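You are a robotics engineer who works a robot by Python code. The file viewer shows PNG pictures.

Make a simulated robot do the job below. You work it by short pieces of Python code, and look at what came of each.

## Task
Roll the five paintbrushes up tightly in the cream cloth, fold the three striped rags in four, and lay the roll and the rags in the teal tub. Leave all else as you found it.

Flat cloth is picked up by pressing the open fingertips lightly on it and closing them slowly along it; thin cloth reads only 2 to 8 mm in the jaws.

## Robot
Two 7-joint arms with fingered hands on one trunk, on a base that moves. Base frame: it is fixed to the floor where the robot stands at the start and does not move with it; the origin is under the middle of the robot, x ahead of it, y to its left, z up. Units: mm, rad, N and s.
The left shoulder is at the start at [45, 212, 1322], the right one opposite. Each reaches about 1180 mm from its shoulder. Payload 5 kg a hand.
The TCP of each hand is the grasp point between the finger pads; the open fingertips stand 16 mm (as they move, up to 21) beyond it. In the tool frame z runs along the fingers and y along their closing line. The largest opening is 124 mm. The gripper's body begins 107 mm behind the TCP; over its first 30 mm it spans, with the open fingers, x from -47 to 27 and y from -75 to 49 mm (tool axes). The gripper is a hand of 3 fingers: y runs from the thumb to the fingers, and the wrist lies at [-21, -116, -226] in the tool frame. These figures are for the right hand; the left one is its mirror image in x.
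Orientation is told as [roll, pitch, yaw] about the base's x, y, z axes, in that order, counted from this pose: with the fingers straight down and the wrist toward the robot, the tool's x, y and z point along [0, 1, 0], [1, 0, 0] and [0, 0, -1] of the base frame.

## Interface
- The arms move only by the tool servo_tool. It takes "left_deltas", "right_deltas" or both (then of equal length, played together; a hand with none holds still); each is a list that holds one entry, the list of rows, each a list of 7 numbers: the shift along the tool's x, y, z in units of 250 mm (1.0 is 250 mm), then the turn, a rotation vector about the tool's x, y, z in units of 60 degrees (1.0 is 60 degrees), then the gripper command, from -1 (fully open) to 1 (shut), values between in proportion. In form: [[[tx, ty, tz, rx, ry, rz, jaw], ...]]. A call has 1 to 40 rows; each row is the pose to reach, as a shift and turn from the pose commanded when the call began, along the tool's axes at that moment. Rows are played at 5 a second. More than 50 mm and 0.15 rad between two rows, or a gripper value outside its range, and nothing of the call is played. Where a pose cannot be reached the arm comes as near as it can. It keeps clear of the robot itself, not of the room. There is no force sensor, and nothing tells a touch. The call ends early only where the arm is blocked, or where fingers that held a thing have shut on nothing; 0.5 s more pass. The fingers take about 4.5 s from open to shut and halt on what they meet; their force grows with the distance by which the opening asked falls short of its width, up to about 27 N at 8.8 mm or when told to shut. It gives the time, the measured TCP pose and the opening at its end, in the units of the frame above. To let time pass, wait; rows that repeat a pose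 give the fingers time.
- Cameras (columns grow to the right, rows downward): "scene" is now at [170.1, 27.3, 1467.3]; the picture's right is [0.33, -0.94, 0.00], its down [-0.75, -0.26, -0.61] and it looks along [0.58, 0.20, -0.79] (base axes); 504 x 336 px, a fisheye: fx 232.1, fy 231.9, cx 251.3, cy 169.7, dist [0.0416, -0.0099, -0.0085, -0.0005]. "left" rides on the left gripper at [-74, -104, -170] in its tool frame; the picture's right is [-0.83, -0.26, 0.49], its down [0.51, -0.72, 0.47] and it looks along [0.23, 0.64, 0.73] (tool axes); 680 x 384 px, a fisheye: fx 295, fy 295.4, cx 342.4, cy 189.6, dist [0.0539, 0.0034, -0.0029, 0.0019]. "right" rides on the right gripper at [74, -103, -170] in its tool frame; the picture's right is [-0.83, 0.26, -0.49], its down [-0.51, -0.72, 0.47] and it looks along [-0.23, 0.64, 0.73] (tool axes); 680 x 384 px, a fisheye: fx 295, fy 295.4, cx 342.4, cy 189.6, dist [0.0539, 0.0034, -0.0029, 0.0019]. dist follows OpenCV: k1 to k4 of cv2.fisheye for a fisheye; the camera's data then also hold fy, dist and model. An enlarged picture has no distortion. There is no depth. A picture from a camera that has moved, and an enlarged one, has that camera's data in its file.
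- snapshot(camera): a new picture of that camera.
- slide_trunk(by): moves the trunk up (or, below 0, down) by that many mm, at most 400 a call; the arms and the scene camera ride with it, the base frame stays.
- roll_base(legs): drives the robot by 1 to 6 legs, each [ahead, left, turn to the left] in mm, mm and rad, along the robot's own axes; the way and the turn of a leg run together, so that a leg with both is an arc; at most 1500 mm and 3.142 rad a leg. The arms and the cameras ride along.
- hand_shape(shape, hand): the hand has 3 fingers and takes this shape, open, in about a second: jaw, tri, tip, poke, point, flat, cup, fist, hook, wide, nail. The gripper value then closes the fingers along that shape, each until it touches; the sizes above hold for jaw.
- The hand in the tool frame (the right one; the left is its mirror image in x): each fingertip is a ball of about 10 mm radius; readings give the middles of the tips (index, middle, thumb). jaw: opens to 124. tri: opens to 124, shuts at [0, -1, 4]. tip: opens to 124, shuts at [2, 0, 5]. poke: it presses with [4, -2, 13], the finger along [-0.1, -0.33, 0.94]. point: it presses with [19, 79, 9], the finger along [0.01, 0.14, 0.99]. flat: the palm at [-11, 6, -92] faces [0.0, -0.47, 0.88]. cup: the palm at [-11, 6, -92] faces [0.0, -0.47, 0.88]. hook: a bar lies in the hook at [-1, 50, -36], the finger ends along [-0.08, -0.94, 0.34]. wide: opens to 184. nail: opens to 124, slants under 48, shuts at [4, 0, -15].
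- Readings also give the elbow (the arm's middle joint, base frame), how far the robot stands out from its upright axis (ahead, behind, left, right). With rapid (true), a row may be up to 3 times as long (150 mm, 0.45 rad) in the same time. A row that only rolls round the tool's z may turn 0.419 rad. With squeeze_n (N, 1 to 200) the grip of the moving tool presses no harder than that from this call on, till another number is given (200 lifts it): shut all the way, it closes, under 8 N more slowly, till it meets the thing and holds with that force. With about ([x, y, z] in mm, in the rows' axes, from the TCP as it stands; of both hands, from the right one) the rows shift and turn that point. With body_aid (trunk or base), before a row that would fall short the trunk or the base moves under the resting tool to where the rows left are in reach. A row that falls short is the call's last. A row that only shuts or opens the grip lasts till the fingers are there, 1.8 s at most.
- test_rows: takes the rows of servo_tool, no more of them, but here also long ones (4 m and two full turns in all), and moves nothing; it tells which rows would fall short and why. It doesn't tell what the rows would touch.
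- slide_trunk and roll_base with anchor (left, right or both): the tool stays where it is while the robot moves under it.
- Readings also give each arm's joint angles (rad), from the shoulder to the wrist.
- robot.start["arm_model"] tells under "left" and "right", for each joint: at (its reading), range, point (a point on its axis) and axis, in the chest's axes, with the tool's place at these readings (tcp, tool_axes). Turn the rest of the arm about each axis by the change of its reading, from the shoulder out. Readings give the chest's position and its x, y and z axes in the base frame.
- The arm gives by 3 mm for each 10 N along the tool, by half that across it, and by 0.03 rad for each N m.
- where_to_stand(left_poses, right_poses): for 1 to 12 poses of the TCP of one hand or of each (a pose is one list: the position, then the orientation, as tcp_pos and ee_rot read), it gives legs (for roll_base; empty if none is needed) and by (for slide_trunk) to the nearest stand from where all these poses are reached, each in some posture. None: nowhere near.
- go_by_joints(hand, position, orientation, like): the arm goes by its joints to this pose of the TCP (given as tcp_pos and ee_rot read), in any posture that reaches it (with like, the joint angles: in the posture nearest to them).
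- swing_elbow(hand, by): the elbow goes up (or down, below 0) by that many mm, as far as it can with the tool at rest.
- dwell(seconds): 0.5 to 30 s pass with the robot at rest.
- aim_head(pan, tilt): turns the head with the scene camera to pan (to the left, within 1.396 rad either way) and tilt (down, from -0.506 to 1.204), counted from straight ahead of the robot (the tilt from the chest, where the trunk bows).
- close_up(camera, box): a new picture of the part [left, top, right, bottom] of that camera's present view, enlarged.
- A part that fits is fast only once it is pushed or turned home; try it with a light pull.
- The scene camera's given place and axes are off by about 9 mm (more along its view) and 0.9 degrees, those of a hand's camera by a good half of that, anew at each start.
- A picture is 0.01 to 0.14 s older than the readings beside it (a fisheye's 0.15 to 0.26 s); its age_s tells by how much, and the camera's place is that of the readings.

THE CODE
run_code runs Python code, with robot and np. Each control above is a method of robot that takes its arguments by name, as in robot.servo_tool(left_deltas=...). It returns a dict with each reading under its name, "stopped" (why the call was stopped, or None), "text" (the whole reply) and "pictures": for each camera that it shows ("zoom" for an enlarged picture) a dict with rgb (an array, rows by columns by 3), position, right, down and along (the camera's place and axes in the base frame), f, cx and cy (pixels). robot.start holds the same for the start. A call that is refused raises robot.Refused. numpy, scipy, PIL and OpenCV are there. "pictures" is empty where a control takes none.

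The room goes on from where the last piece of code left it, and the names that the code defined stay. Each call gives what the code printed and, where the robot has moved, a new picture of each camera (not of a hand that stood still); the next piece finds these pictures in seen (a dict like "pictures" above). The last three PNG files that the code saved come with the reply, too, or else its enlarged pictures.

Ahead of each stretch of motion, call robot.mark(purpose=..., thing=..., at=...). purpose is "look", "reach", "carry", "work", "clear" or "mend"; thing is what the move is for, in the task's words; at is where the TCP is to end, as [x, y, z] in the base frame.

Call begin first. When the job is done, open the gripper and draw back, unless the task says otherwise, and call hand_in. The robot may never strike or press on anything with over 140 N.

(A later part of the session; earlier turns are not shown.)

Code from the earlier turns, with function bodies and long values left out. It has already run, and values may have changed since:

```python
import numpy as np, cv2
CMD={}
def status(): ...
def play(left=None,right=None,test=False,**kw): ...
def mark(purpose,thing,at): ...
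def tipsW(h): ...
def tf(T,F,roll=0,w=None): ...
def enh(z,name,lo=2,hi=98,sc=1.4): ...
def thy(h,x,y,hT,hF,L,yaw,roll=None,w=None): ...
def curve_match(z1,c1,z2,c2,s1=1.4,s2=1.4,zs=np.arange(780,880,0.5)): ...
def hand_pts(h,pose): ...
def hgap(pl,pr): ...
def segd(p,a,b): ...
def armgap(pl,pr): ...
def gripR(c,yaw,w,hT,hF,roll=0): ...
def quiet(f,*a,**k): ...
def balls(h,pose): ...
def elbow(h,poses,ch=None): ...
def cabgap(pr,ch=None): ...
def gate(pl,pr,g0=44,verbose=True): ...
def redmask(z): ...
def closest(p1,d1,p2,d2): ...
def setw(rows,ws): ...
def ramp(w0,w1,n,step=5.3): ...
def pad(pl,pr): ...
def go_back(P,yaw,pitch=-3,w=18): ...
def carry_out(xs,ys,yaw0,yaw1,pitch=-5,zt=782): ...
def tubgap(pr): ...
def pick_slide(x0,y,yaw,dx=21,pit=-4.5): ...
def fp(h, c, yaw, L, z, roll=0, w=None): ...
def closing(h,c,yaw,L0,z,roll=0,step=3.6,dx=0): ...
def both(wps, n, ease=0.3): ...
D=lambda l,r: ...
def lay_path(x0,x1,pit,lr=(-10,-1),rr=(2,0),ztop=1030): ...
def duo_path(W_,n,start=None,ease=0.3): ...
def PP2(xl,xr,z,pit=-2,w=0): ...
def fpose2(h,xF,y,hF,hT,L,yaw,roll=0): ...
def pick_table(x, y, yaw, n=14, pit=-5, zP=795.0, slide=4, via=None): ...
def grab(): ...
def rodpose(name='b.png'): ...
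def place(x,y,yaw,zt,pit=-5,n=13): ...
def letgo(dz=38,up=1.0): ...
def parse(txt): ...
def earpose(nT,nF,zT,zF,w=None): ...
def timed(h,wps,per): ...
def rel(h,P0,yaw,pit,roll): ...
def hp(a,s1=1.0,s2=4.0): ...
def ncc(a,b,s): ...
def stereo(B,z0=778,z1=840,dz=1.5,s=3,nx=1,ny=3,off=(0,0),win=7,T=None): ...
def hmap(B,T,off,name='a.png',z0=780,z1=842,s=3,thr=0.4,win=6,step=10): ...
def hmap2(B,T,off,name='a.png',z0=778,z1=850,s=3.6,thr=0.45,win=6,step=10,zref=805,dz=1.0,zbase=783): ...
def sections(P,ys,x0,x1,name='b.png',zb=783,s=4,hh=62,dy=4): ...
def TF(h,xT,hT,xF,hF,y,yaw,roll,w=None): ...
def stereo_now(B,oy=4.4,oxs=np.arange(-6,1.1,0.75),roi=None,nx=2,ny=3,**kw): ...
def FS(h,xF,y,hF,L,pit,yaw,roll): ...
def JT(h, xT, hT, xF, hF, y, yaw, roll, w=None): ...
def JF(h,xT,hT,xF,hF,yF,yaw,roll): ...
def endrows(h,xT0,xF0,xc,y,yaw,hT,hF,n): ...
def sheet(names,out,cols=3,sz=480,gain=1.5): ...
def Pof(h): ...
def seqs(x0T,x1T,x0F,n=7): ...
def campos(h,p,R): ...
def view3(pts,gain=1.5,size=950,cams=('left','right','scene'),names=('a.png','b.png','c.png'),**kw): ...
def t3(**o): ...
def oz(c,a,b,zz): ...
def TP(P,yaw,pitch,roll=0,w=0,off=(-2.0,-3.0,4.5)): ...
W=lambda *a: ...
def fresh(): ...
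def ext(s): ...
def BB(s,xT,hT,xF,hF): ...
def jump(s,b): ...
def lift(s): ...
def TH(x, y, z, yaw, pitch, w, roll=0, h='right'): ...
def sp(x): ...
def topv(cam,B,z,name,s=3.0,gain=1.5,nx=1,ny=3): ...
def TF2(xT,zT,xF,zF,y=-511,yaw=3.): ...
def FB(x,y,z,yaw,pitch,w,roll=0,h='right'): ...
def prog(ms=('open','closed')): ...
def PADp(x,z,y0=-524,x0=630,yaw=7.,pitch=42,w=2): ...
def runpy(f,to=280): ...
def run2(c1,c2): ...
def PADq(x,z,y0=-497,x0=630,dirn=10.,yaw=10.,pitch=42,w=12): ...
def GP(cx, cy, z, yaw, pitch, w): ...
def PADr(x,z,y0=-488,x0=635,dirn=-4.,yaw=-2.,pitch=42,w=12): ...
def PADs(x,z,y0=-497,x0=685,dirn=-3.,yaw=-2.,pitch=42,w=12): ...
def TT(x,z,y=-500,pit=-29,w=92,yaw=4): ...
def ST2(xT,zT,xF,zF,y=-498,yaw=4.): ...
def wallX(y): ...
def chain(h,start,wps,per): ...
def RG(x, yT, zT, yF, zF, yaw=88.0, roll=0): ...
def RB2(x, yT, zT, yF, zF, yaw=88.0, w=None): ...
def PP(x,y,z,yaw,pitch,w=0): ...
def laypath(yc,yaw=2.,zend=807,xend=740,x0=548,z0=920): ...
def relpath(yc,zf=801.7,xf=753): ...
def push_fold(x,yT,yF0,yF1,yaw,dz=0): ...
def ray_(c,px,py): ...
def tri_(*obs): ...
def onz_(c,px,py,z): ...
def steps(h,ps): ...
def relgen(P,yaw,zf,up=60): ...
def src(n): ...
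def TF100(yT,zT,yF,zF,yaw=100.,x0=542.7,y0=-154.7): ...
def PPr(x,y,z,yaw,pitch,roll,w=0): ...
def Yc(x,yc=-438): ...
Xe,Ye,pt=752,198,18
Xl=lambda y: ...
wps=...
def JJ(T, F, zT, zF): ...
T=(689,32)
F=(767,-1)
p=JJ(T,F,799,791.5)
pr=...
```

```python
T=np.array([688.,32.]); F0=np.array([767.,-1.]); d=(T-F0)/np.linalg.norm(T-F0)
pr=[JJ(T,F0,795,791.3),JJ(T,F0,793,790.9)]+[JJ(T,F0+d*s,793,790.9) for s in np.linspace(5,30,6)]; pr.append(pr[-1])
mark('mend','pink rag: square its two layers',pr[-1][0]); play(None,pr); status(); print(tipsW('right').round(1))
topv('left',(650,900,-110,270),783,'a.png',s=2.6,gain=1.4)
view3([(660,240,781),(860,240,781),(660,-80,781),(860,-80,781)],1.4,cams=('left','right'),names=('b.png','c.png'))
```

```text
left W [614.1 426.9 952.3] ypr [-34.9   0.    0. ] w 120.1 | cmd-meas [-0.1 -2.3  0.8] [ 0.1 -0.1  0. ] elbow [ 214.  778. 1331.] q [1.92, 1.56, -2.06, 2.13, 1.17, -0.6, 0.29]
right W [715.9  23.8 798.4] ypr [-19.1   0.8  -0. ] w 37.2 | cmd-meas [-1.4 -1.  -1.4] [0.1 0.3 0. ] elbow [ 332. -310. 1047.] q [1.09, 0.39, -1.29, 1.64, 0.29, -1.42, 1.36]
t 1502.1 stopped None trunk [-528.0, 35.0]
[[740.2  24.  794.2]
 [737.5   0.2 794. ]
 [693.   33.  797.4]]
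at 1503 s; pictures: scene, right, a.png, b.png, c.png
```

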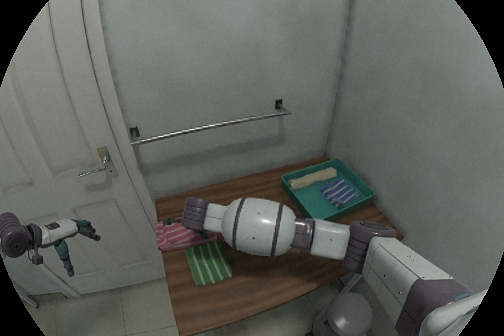

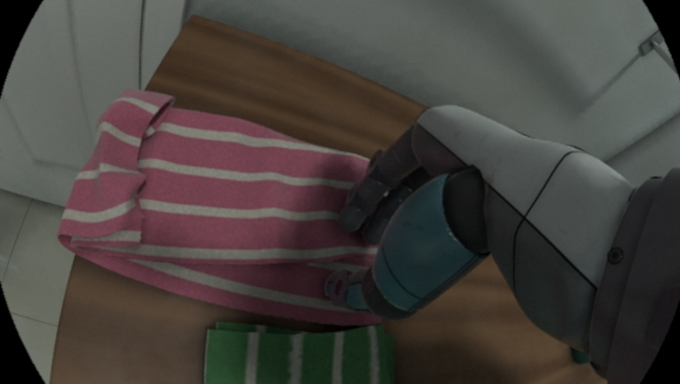

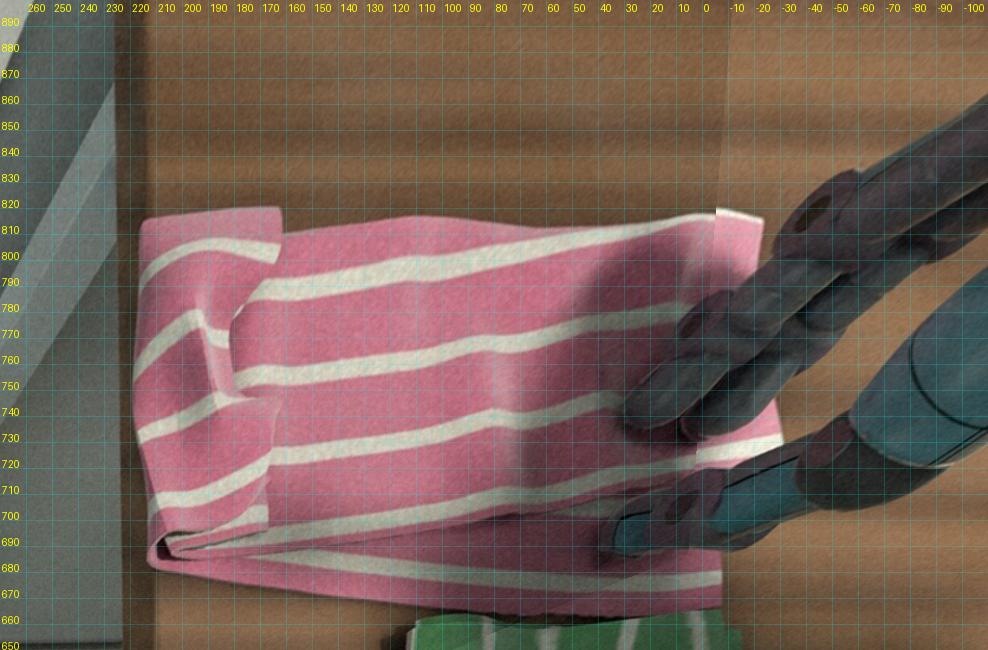

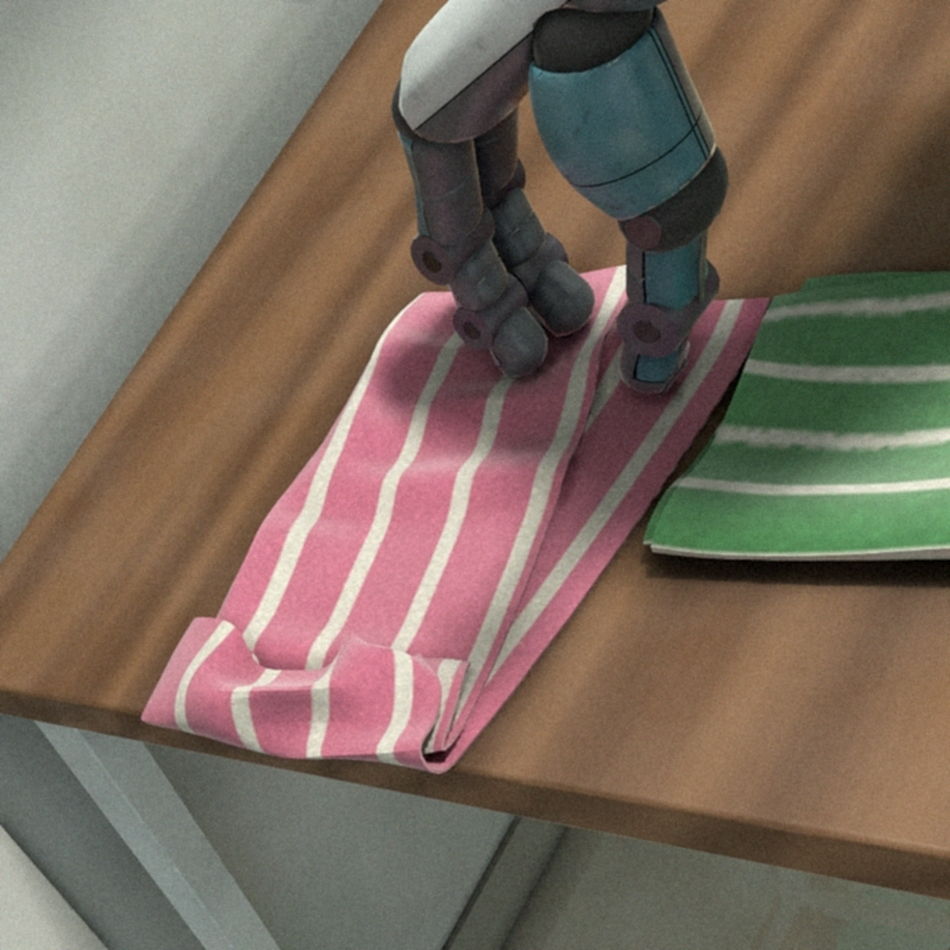

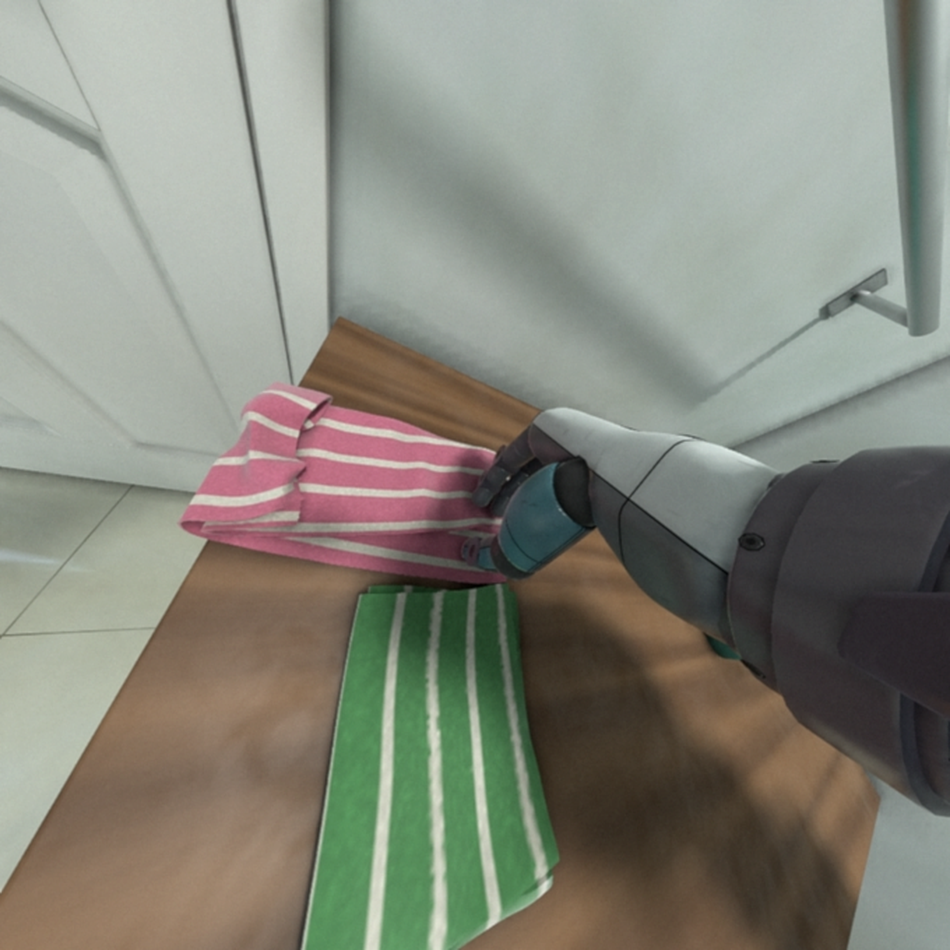

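```python
pr=[JJ(T,F0+d*s,797,790.9) for s in np.linspace(25,0,6)]
pr+=[JJ(T,F0,792,790.5),JJ(T,F0,789.3,789.6),JJ(T,F0,789.3,789.6)]
mark('mend','pink rag: square its two layers',pr[-1][0]); play(None,pr); status(); print(tipsW('right').round(1))
topv('left',(650,900,-110,270),783,'a.png',s=2.6,gain=1.4)
view3([(660,80,781),(800,80,781),(660,-60,781),(800,-60,781)],1.4,cams=('right',),names=('b.png',))
```

```text
left W [613.6 427.  952.7] ypr [-34.9  -0.1   0. ] w 120.1 | cmd-meas [ 0.4 -2.3  0.4] [0.2 0.  0. ] elbow [ 214.  778. 1331.] q [1.92, 1.56, -2.06, 2.13, 1.17, -0.6, 0.29]
right W [728.4  18.5 798.3] ypr [-20.3  -0.9  -0.1] w 64.5 | cmd-meas [-0.3 -1.3 -3.5] [ 0.1  0.  -0. ] elbow [ 336. -307. 1049.] q [1.1, 0.38, -1.3, 1.61, 0.26, -1.41, 1.38]
t 1505.3 stopped None trunk [-528.0, 35.0]
[[766.6  12.3 794.1]
 [767.4 -12.  794.5]
 [689.2  31.8 793.3]]
at 1506 s; pictures: scene, right, a.png, b.png
```

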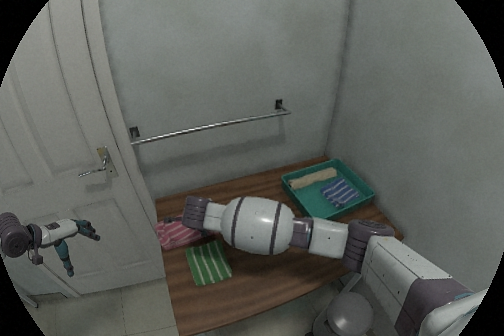

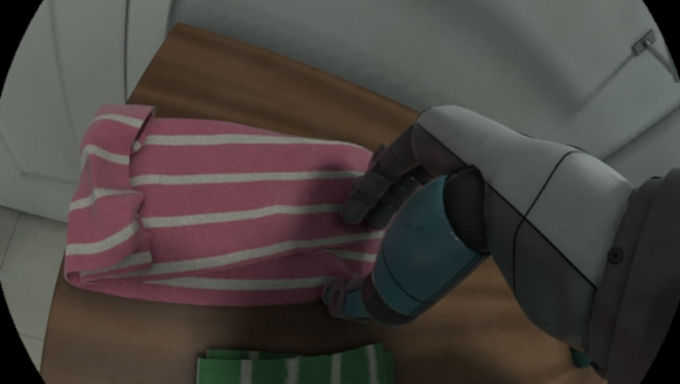

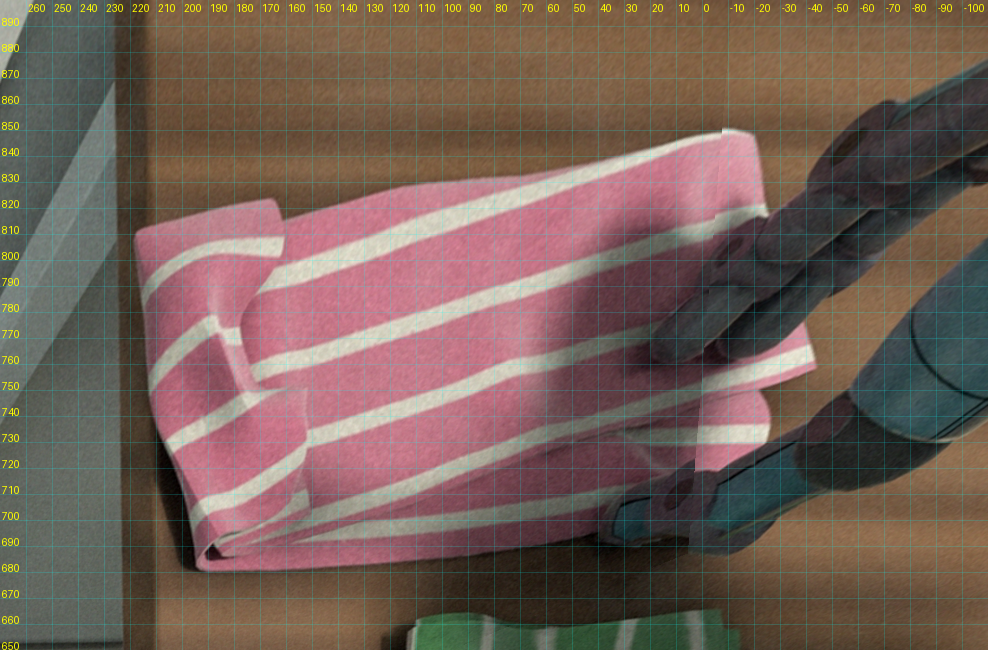

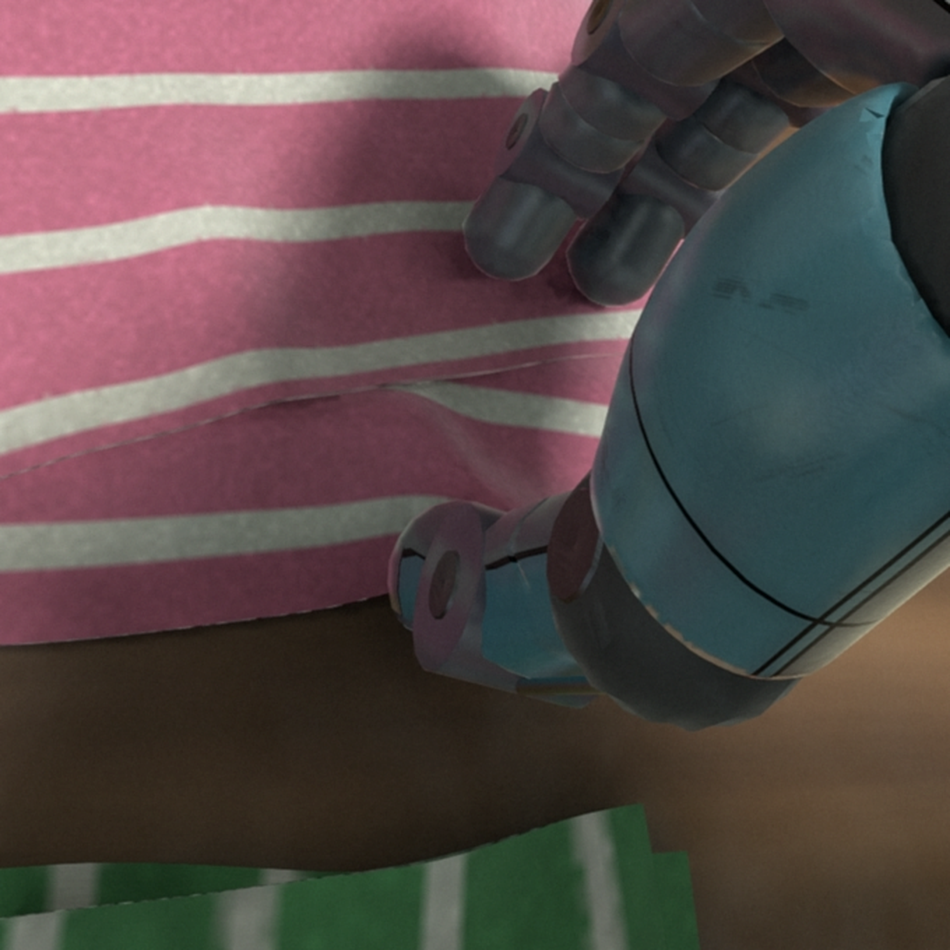

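```python
pr=[JJ(T+[2,0],F0,790.2,790.0)]+[JJ(T+[2,0],F0+d*s,790.2,790.1) for s in np.linspace(5,30,6)]; pr.append(pr[-1])
mark('mend','pink rag: square its two layers',pr[-1][0]); play(None,pr); status(); print(tipsW('right').round(1))
topv('left',(650,900,-110,270),783,'a.png',s=2.6,gain=1.4)
view3([(660,100,781),(840,100,781),(660,-60,781),(840,-60,781)],1.4,cams=('left','right'),names=('b.png','c.png'))
```

```text
left W [614.  426.9 952.7] ypr [-34.9  -0.1   0. ] w 120.1 | cmd-meas [ 0.  -2.2  0.4] [0.2 0.  0. ] elbow [ 213.  778. 1331.] q [1.92, 1.56, -2.06, 2.13, 1.17, -0.6, 0.29]
right W [716.1  23.9 797.7] ypr [-19.7  -1.3  -0.2] w 23.4 | cmd-meas [-0.8 -1.  -2.5] [ 0.3  0.3 -0. ] elbow [ 330. -308. 1045.] q [1.09, 0.39, -1.3, 1.64, 0.24, -1.42, 1.38]
t 1508.2 stopped None trunk [-528.0, 35.0]
[[735.4  25.6 793.9]
 [731.8   1.7 794.4]
 [702.4  30.3 795.1]]
at 1508 s; pictures: scene, right, a.png, b.png, c.png
```

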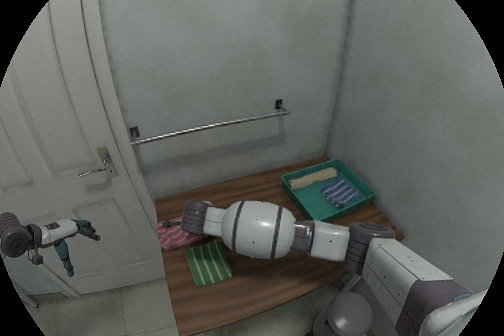

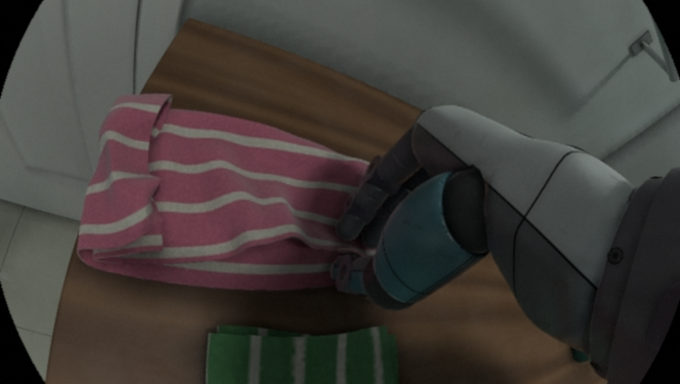

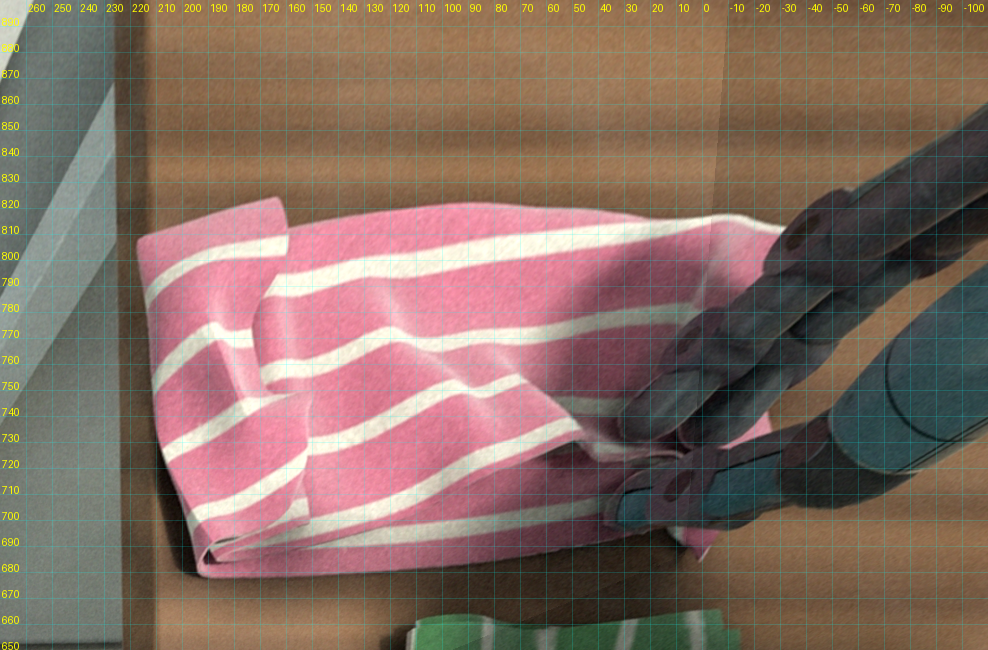

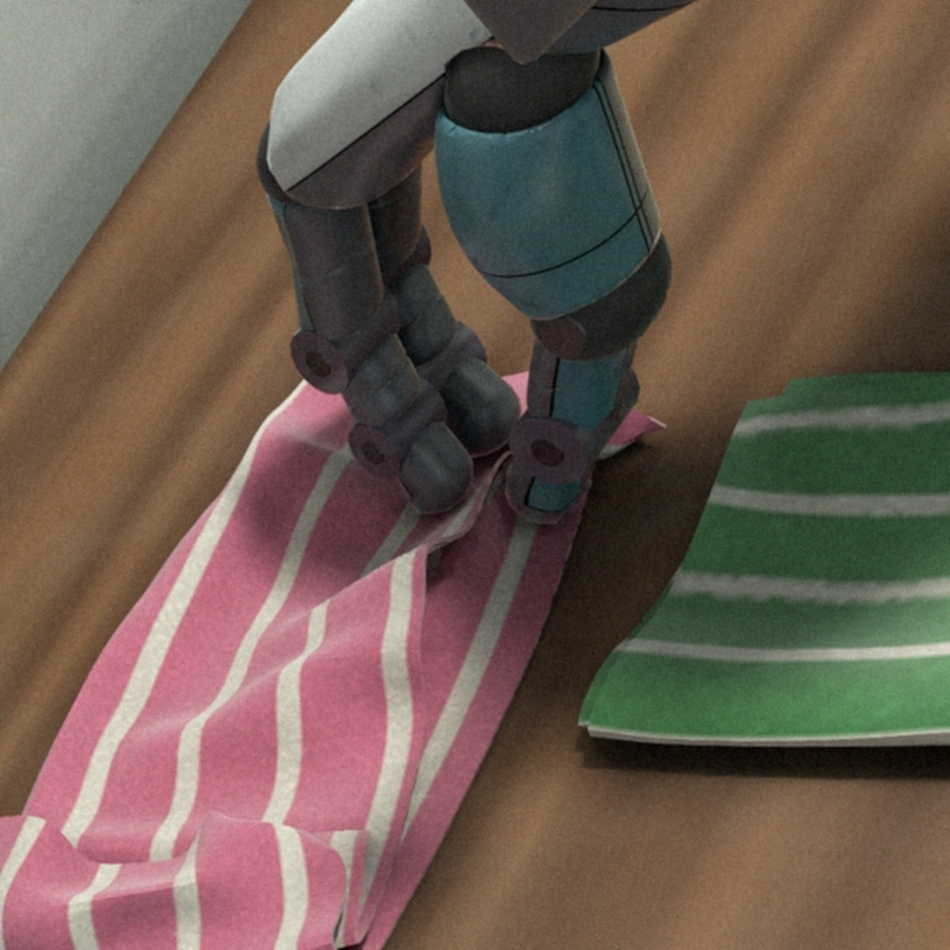

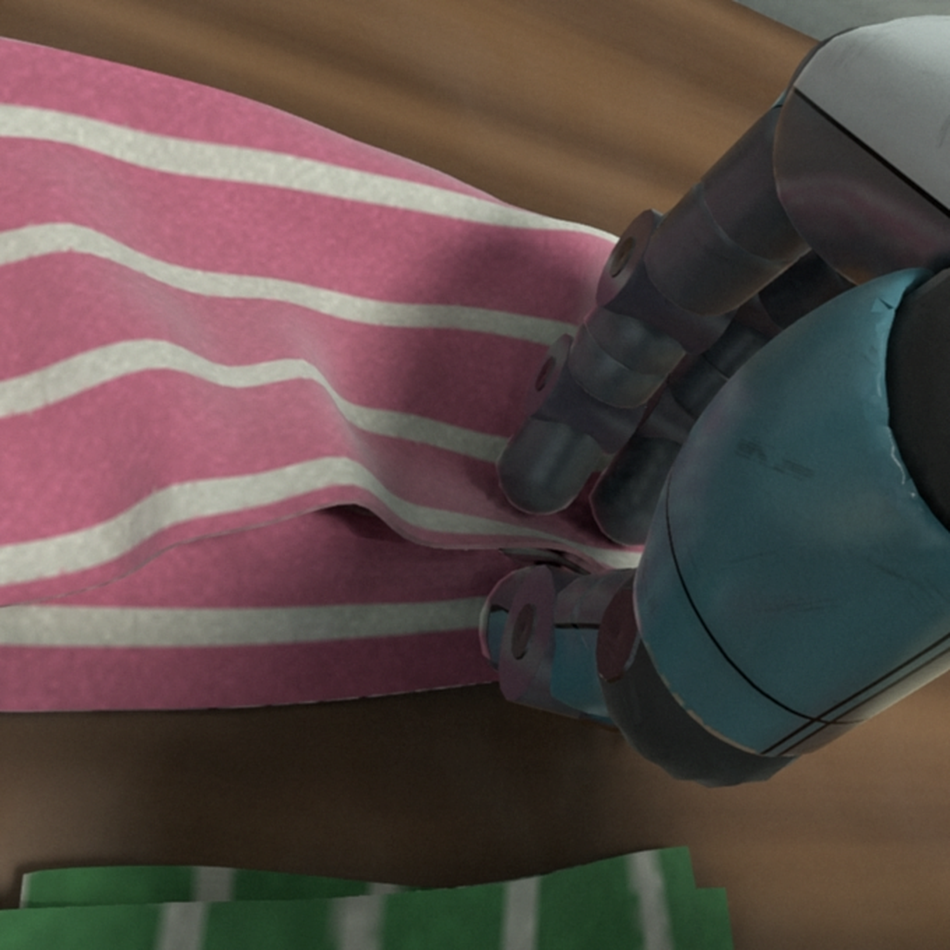

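```python
p0,Rq,w0=CMD['right']
wps=[(p0+[0,0,14],Rq,w0),GP(722,18,850,5,0,30),GP(728,12,865,45,0,22),GP(730,10,850,82,0,16)]
pr=timed('right',wps,[2,4,6,6]); print(steps('right',pr))
if gate([tuple(CMD['left'])],pr):
    mark('mend','pink rag: smooth it toward its left end',pr[-1][0]); play(None,pr); status()
    topv('left',(650,900,-110,270),783,'a.png',s=2.6,gain=1.4)
    view3([(660,240,781),(860,240,781),(660,-60,781),(860,-60,781)],1.4,cams=('left','scene'),names=('b.png','c.png'))
```

```text
(12, 0.138)
left err 0.0 margin [1.04, 1.01, 0.5, 0.38, 1.7, 1.4, 2.7] elbowY 777.0 wristY 508.0 max dw 0
right err 0.1 margin [1.6, 0.79, 1.13, 0.79, 1.17, 0.57, 1.61] elbowY -393.0 wristY -107.0 max dw 1.3
camgap 361 | hgap 246 arm 333 cab 412 -> True
left W [614.5 426.9 952.3] ypr [-34.9   0.    0. ] w 120.1 | cmd-meas [-0.4 -2.3  0.8] [ 0.1 -0.1  0. ] elbow [ 214.  778. 1332.] q [1.92, 1.56, -2.07, 2.13, 1.17, -0.6, 0.29]
right W [729.1  11.3 854.6] ypr [82.  -0.2  0.1] w 16.3 | cmd-meas [-0.8 -0.9 -0.1] [-0.2 -0.1  0. ] elbow [ 375. -357. 1153.] q [1.36, 0.48, -1.4, 1.35, 1.69, -0.99, -0.93]
t 1512.5 stopped None trunk [-528.0, 35.0]
at 1513 s; pictures: scene, right, a.png, b.png, c.png
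```

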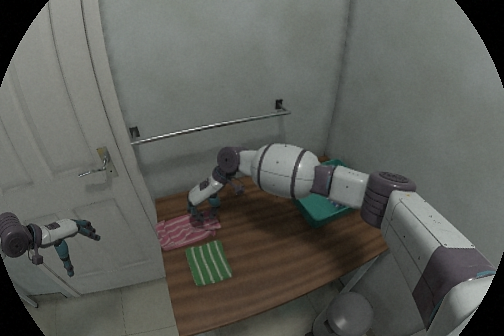

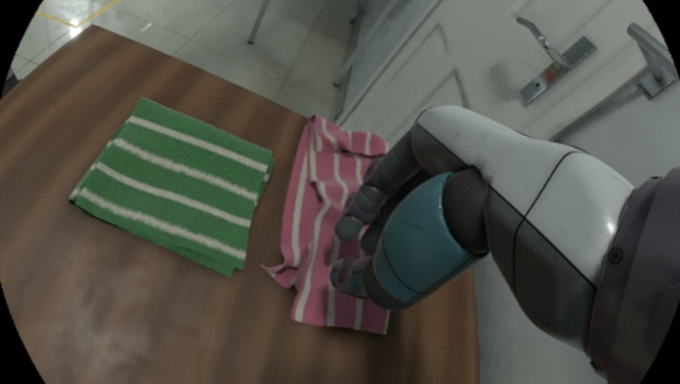

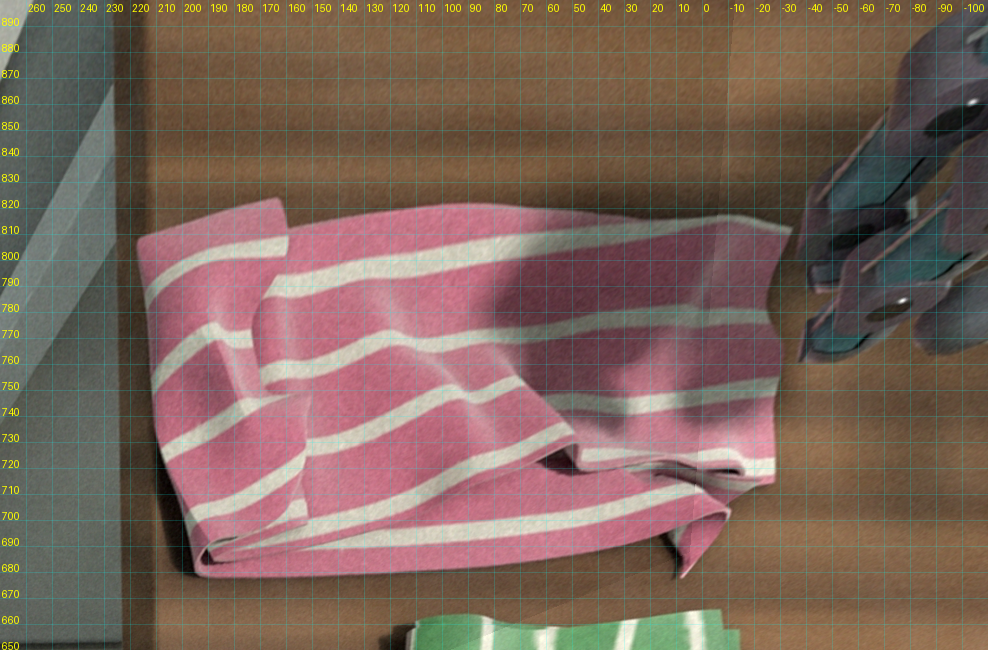

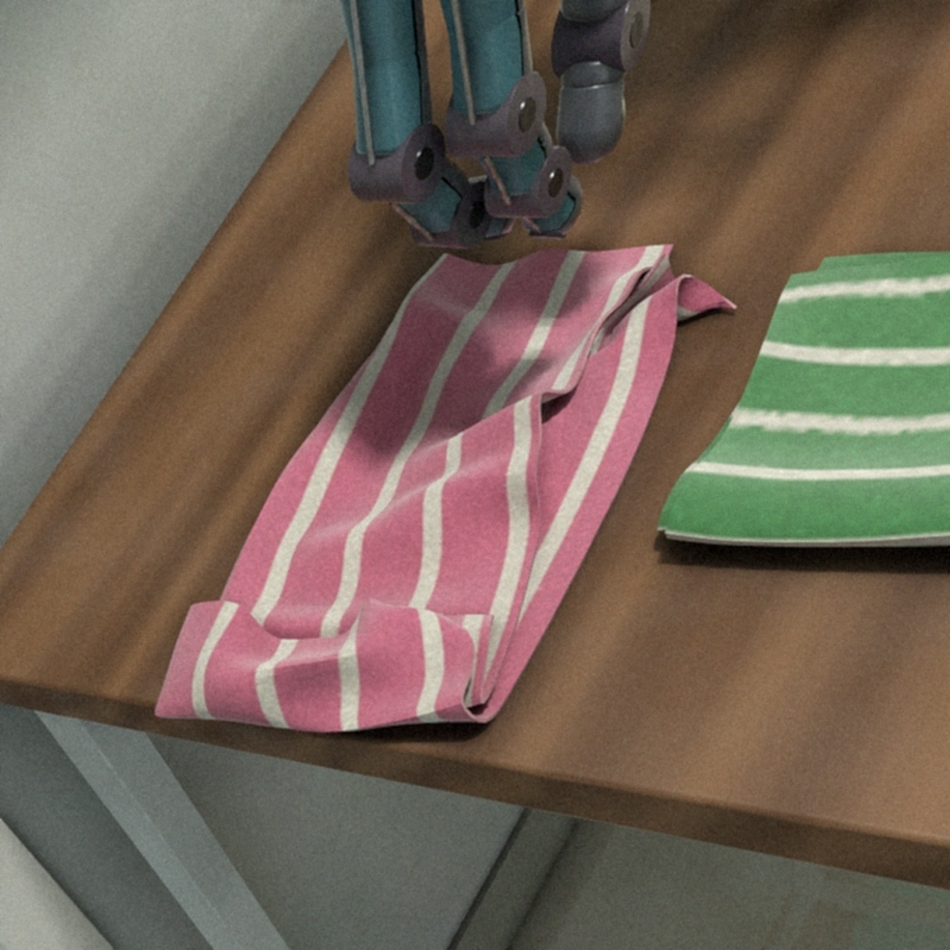

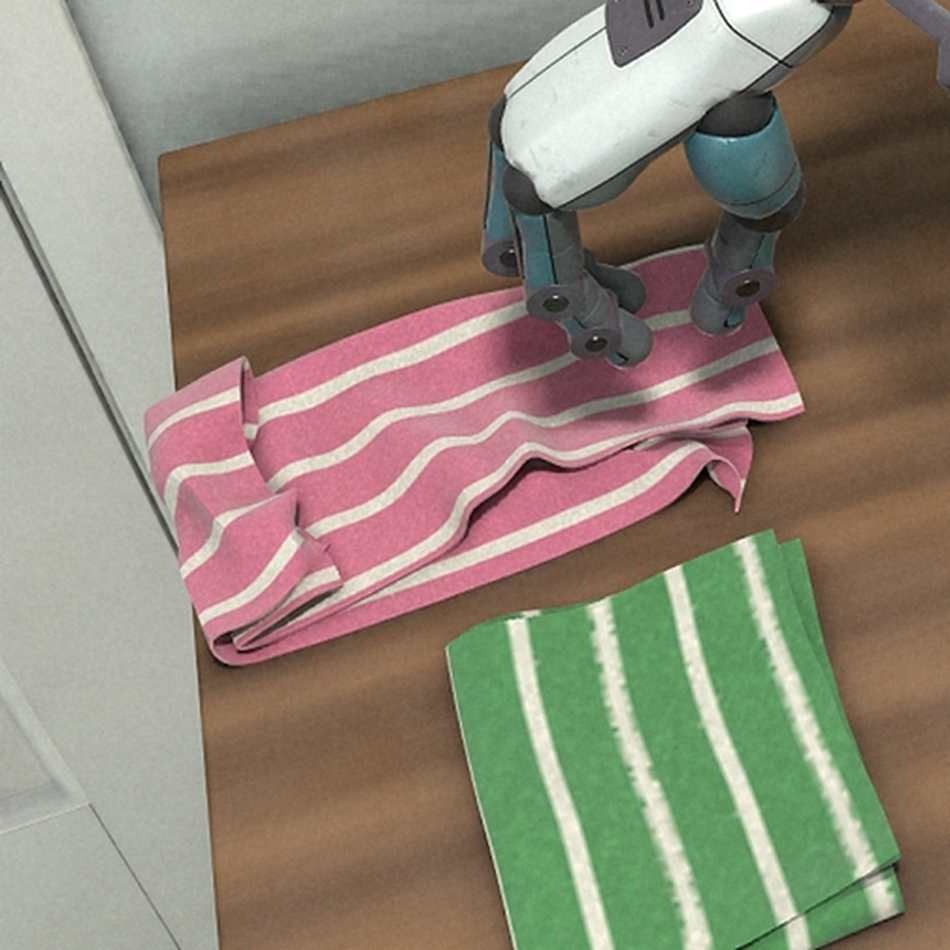

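```python
T=np.array([748.,122.])
pr=timed('right',[GP(742,80,850,88,0,14),JJ(T,T+[0,33],812,814)],[4,4])
pr+=[JJ(T,T+[0,33],800,802),JJ(T,T+[0,34],793.3,796.5)]
for s in np.arange(39,125,5.3): pr.append(JJ(T,T+[0,s],793.0,796.5-max(0,s-95)*0.2))
pr.append(pr[-1]); print(len(pr),steps('right',pr))
if gate([tuple(CMD['left'])],pr):
    mark('mend','pink rag: open the hem at its left end',pr[-1][0]); play(None,pr); status(); print(tipsW('right').round(1))
    view3([(660,280,781),(860,280,781),(660,100,781),(860,100,781)],1.4)
```

```text
28 (19, 0.045)
left err 0.0 margin [1.05, 1.01, 0.5, 0.38, 1.71, 1.4, 2.7] elbowY 778.0 wristY 508.0 max dw 0
right err 0.3 margin [1.59, 0.52, 1.11, 0.97, 1.04, 0.93, 1.69] elbowY -344.0 wristY -88.0 max dw 5.3
camgap 421 | hgap 192 arm 327 cab 514 -> True
left W [614.3 426.7 953. ] ypr [-34.9  -0.1   0. ] w 120.1 | cmd-meas [-0.2 -2.   0.1] [0.2 0.  0. ] elbow [ 214.  778. 1332.] q [1.92, 1.56, -2.07, 2.13, 1.17, -0.6, 0.29]
right W [747.1 184.8 796.8] ypr [91.8  0.6  0. ] w 105.8 | cmd-meas [-0.9 -0.7 -0.3] [ 0.   0.  -0.2] elbow [ 432. -194. 1123.] q [1.33, 0.11, -1.43, 1.02, 1.67, -1.01, -1.08]
t 1518.6 stopped None trunk [-528.0, 35.0]
[[736.  245.6 790.9]
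 [760.8 246.3 790.7]
 [750.  118.4 794.3]]
at 1520 s; pictures: scene, right, a.png, b.png, c.png
```

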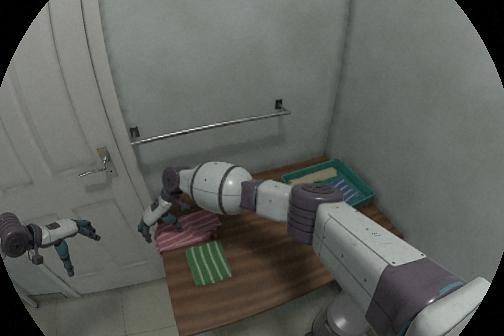

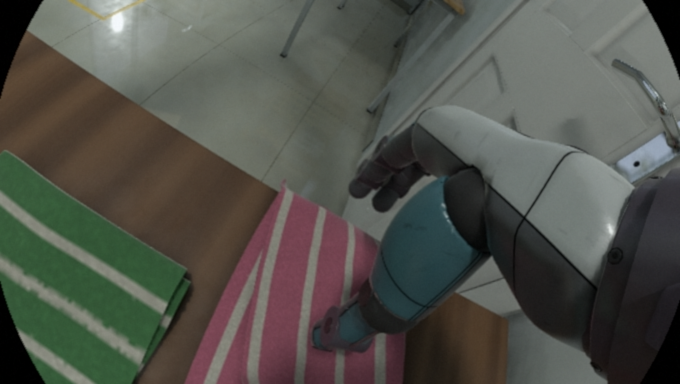

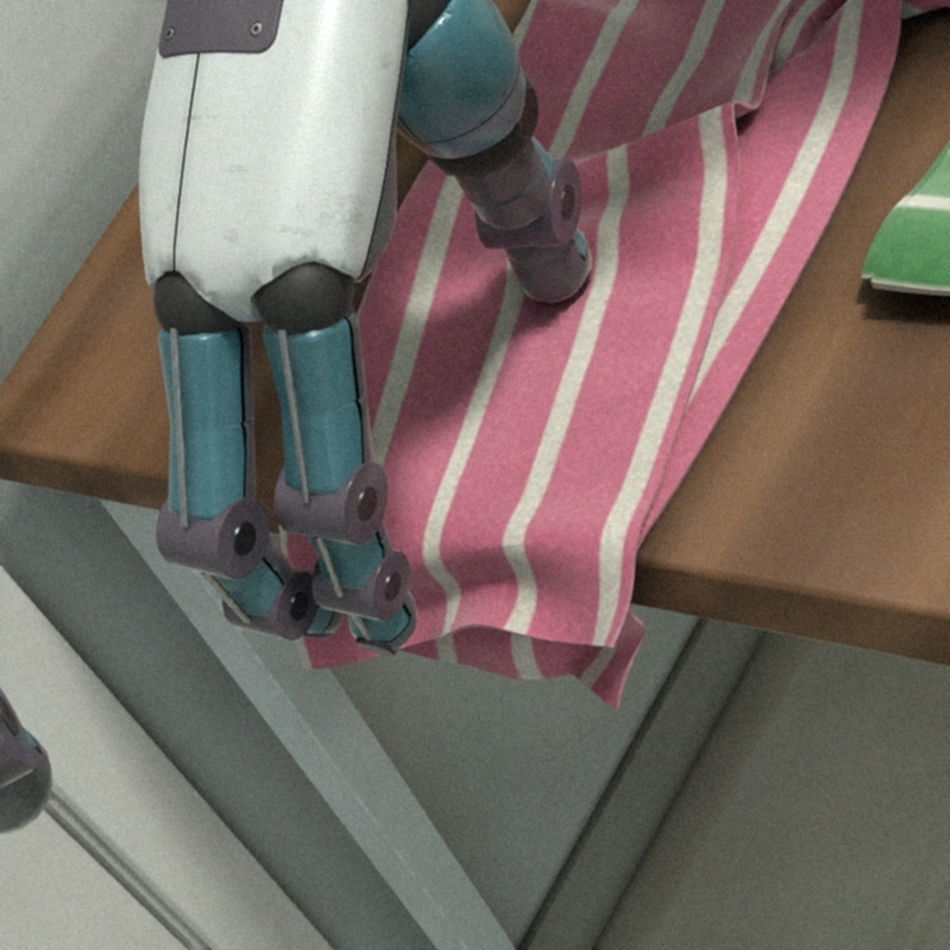

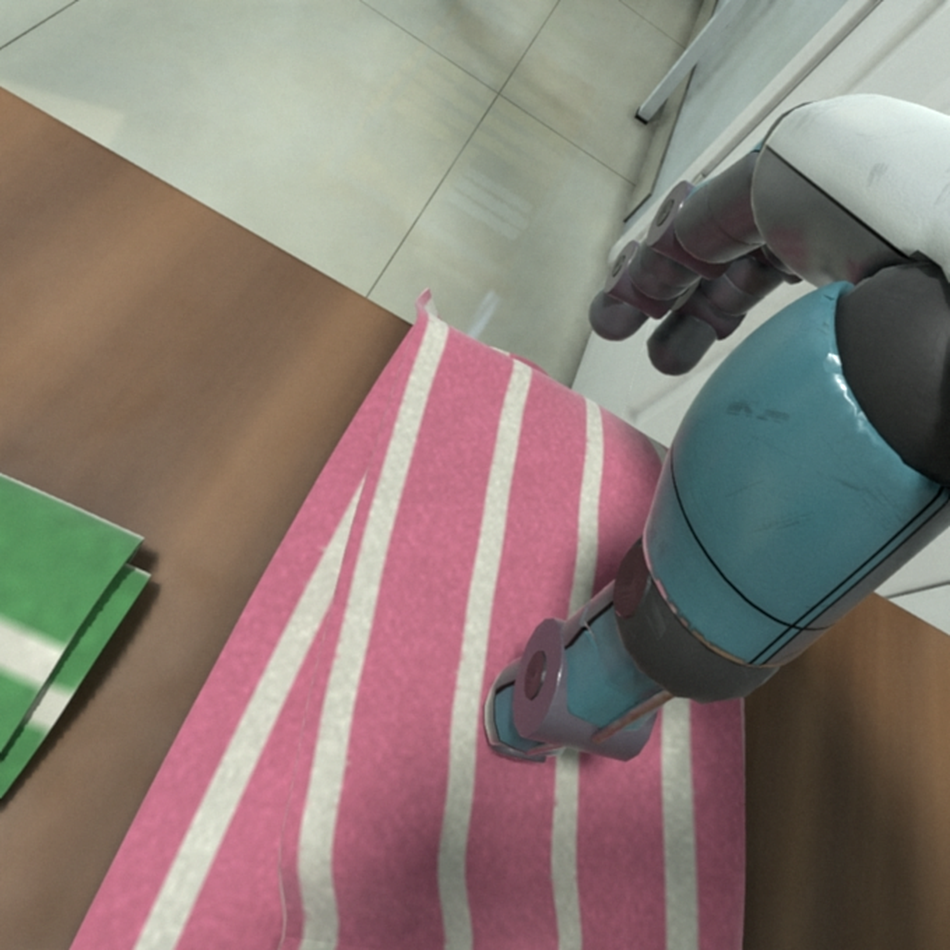

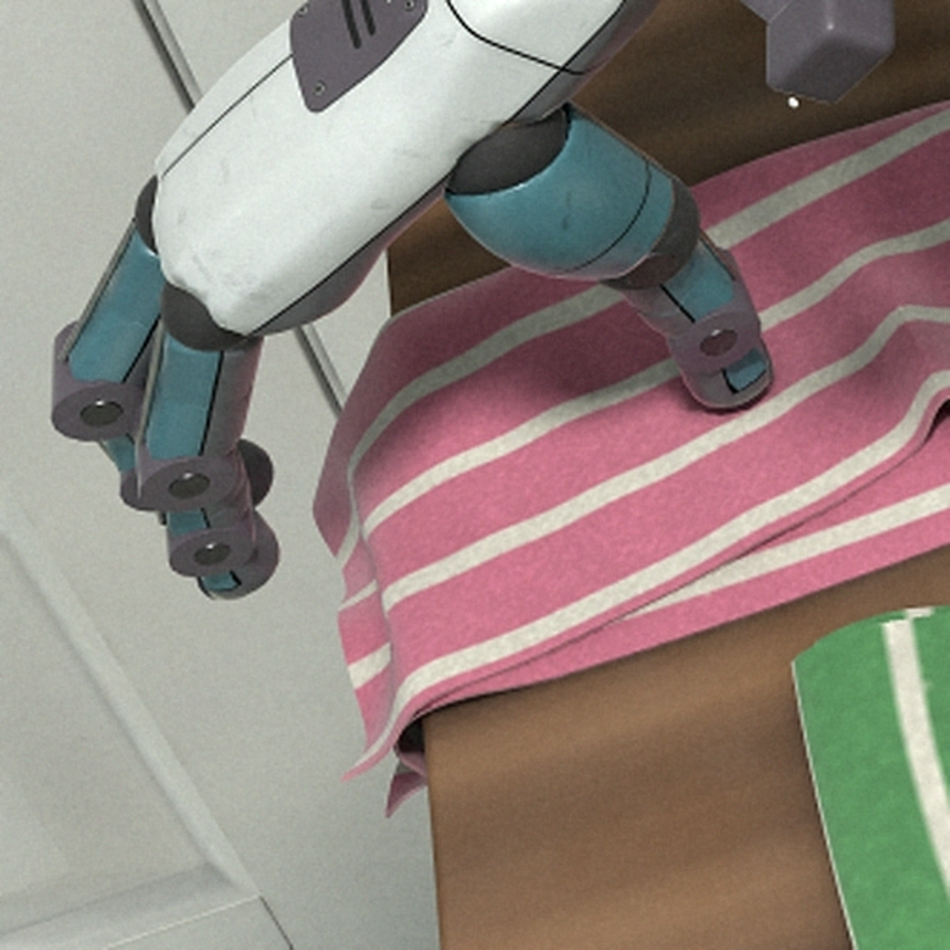

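```python
topv('scene',(480,700,-50,170),790,'a.png',s=4.2,gain=1.2)
topv('left',(480,700,-50,170),790,'b.png',s=4.2,gain=1.3)
```

```text
at 1520 s; pictures: a.png, b.png
```

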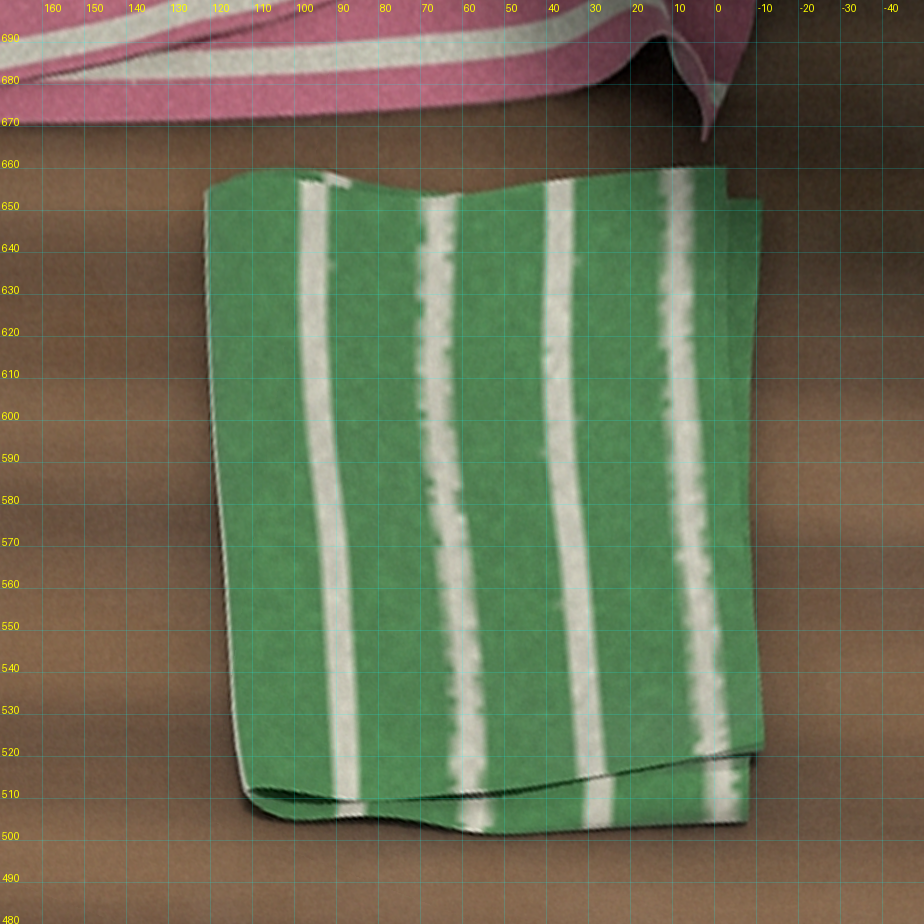

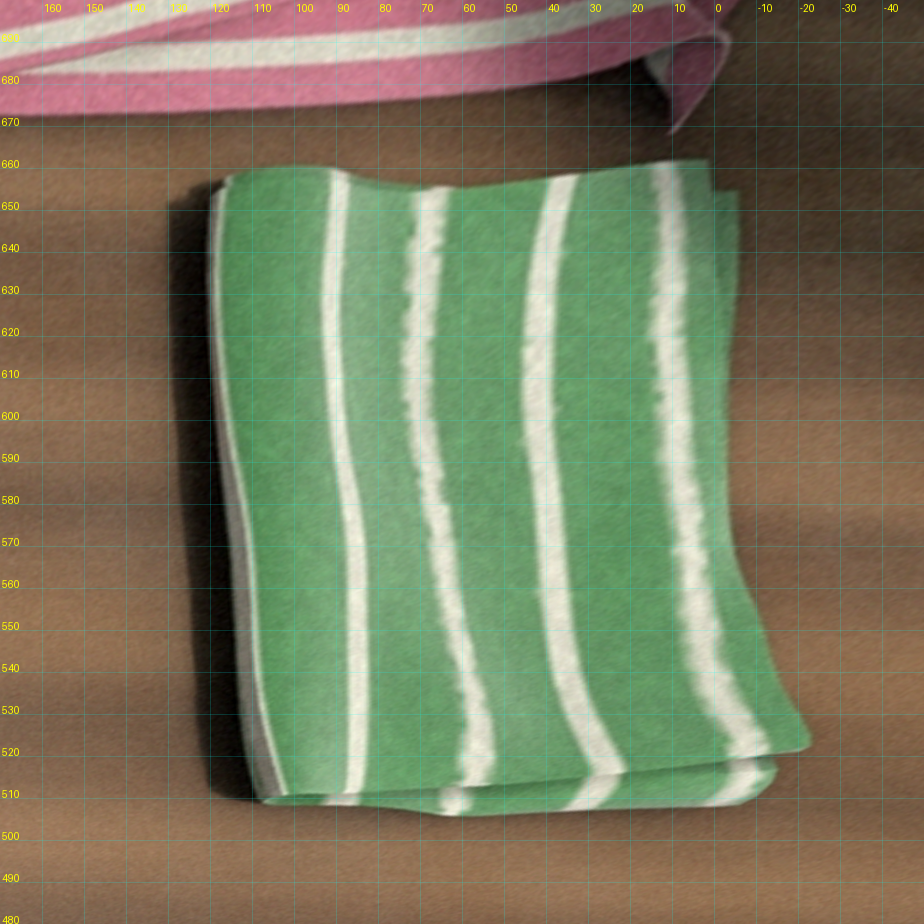

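```python
wps=[GP(742,180,822,92,0,100),GP(680,150,858,92,-3,78),TH(600,92,838,92,-8,56),TH(583,88,809,92,-9,50)]
pr=timed('right',wps,[3,5,5,3])
pr+=[TH(583,88,800,92,-9,50),TH(583,88,795.3,92,-9,50)]
for y in np.linspace(88,204,11)[1:]:
    s=(y-88)/116; pt=-9 if y<135 else -9+(y-135)/69*41
    pr.append(TH(583-7*s,y,795,92,pt,50))
print(len(pr),steps('right',pr)); print([(int(balls('right',p)[:2,1].min()),int(balls('right',p)[:2,2].min())) for p in pr[-11:]])
pc=[TH(576,204+5*s,794.8,92,32,w) for s,w in zip(np.linspace(0,1,9)[1:],np.linspace(50,10,9)[1:])]
if gate([tuple(CMD['left'])],pr+pc):
    mark('reach','green striped rag: slide its fold over the table edge',pr[-1][0]); play(None,pr); status(); print(tipsW('right').round(1))
    view3([(490,270,781),(670,270,781),(490,90,781),(670,90,781)],1.3)
```

```text
28 (19, 0.12)
[(157, 805), (169, 805), (180, 805), (192, 805), (203, 805), (216, 797), (227, 788), (237, 780), (247, 771), (255, 763), (262, 756)]
left err 0.0 margin [1.05, 1.01, 0.5, 0.38, 1.71, 1.4, 2.7] elbowY 777.0 wristY 508.0 max dw 0
right err 0.2 margin [1.54, 0.4, 0.81, 0.86, 1.19, 0.75, 1.94] elbowY -366.0 wristY -27.0 max dw 5.0
camgap 236 | hgap 89 arm 125 cab 434 -> True
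left W [614.3 426.8 952.8] ypr [-34.9   0.    0. ] w 120.1 | cmd-meas [-0.3 -2.1  0.3] [ 0.1 -0.1  0. ] elbow [ 214.  778. 1332.] q [1.92, 1.56, -2.07, 2.13, 1.17, -0.6, 0.29]
right W [575.4 237.8 780.2] ypr [92.  32.2 -0.1] w 49.0 | cmd-meas [-0.5 -1.2  0.1] [ 0.2  0.1 -0.1] elbow [ 453. -142. 1149.] q [1.42, -0.0, -1.76, 1.4, 1.21, -1.25, -0.3]
t 1526.2 stopped None trunk [-528.0, 35.0]
[[564.9 265.2 756.9]
 [589.9 265.8 758.6]
 [576.3 207.2 795.2]]
at 1526 s; pictures: scene, right, a.png, b.png, c.png
```

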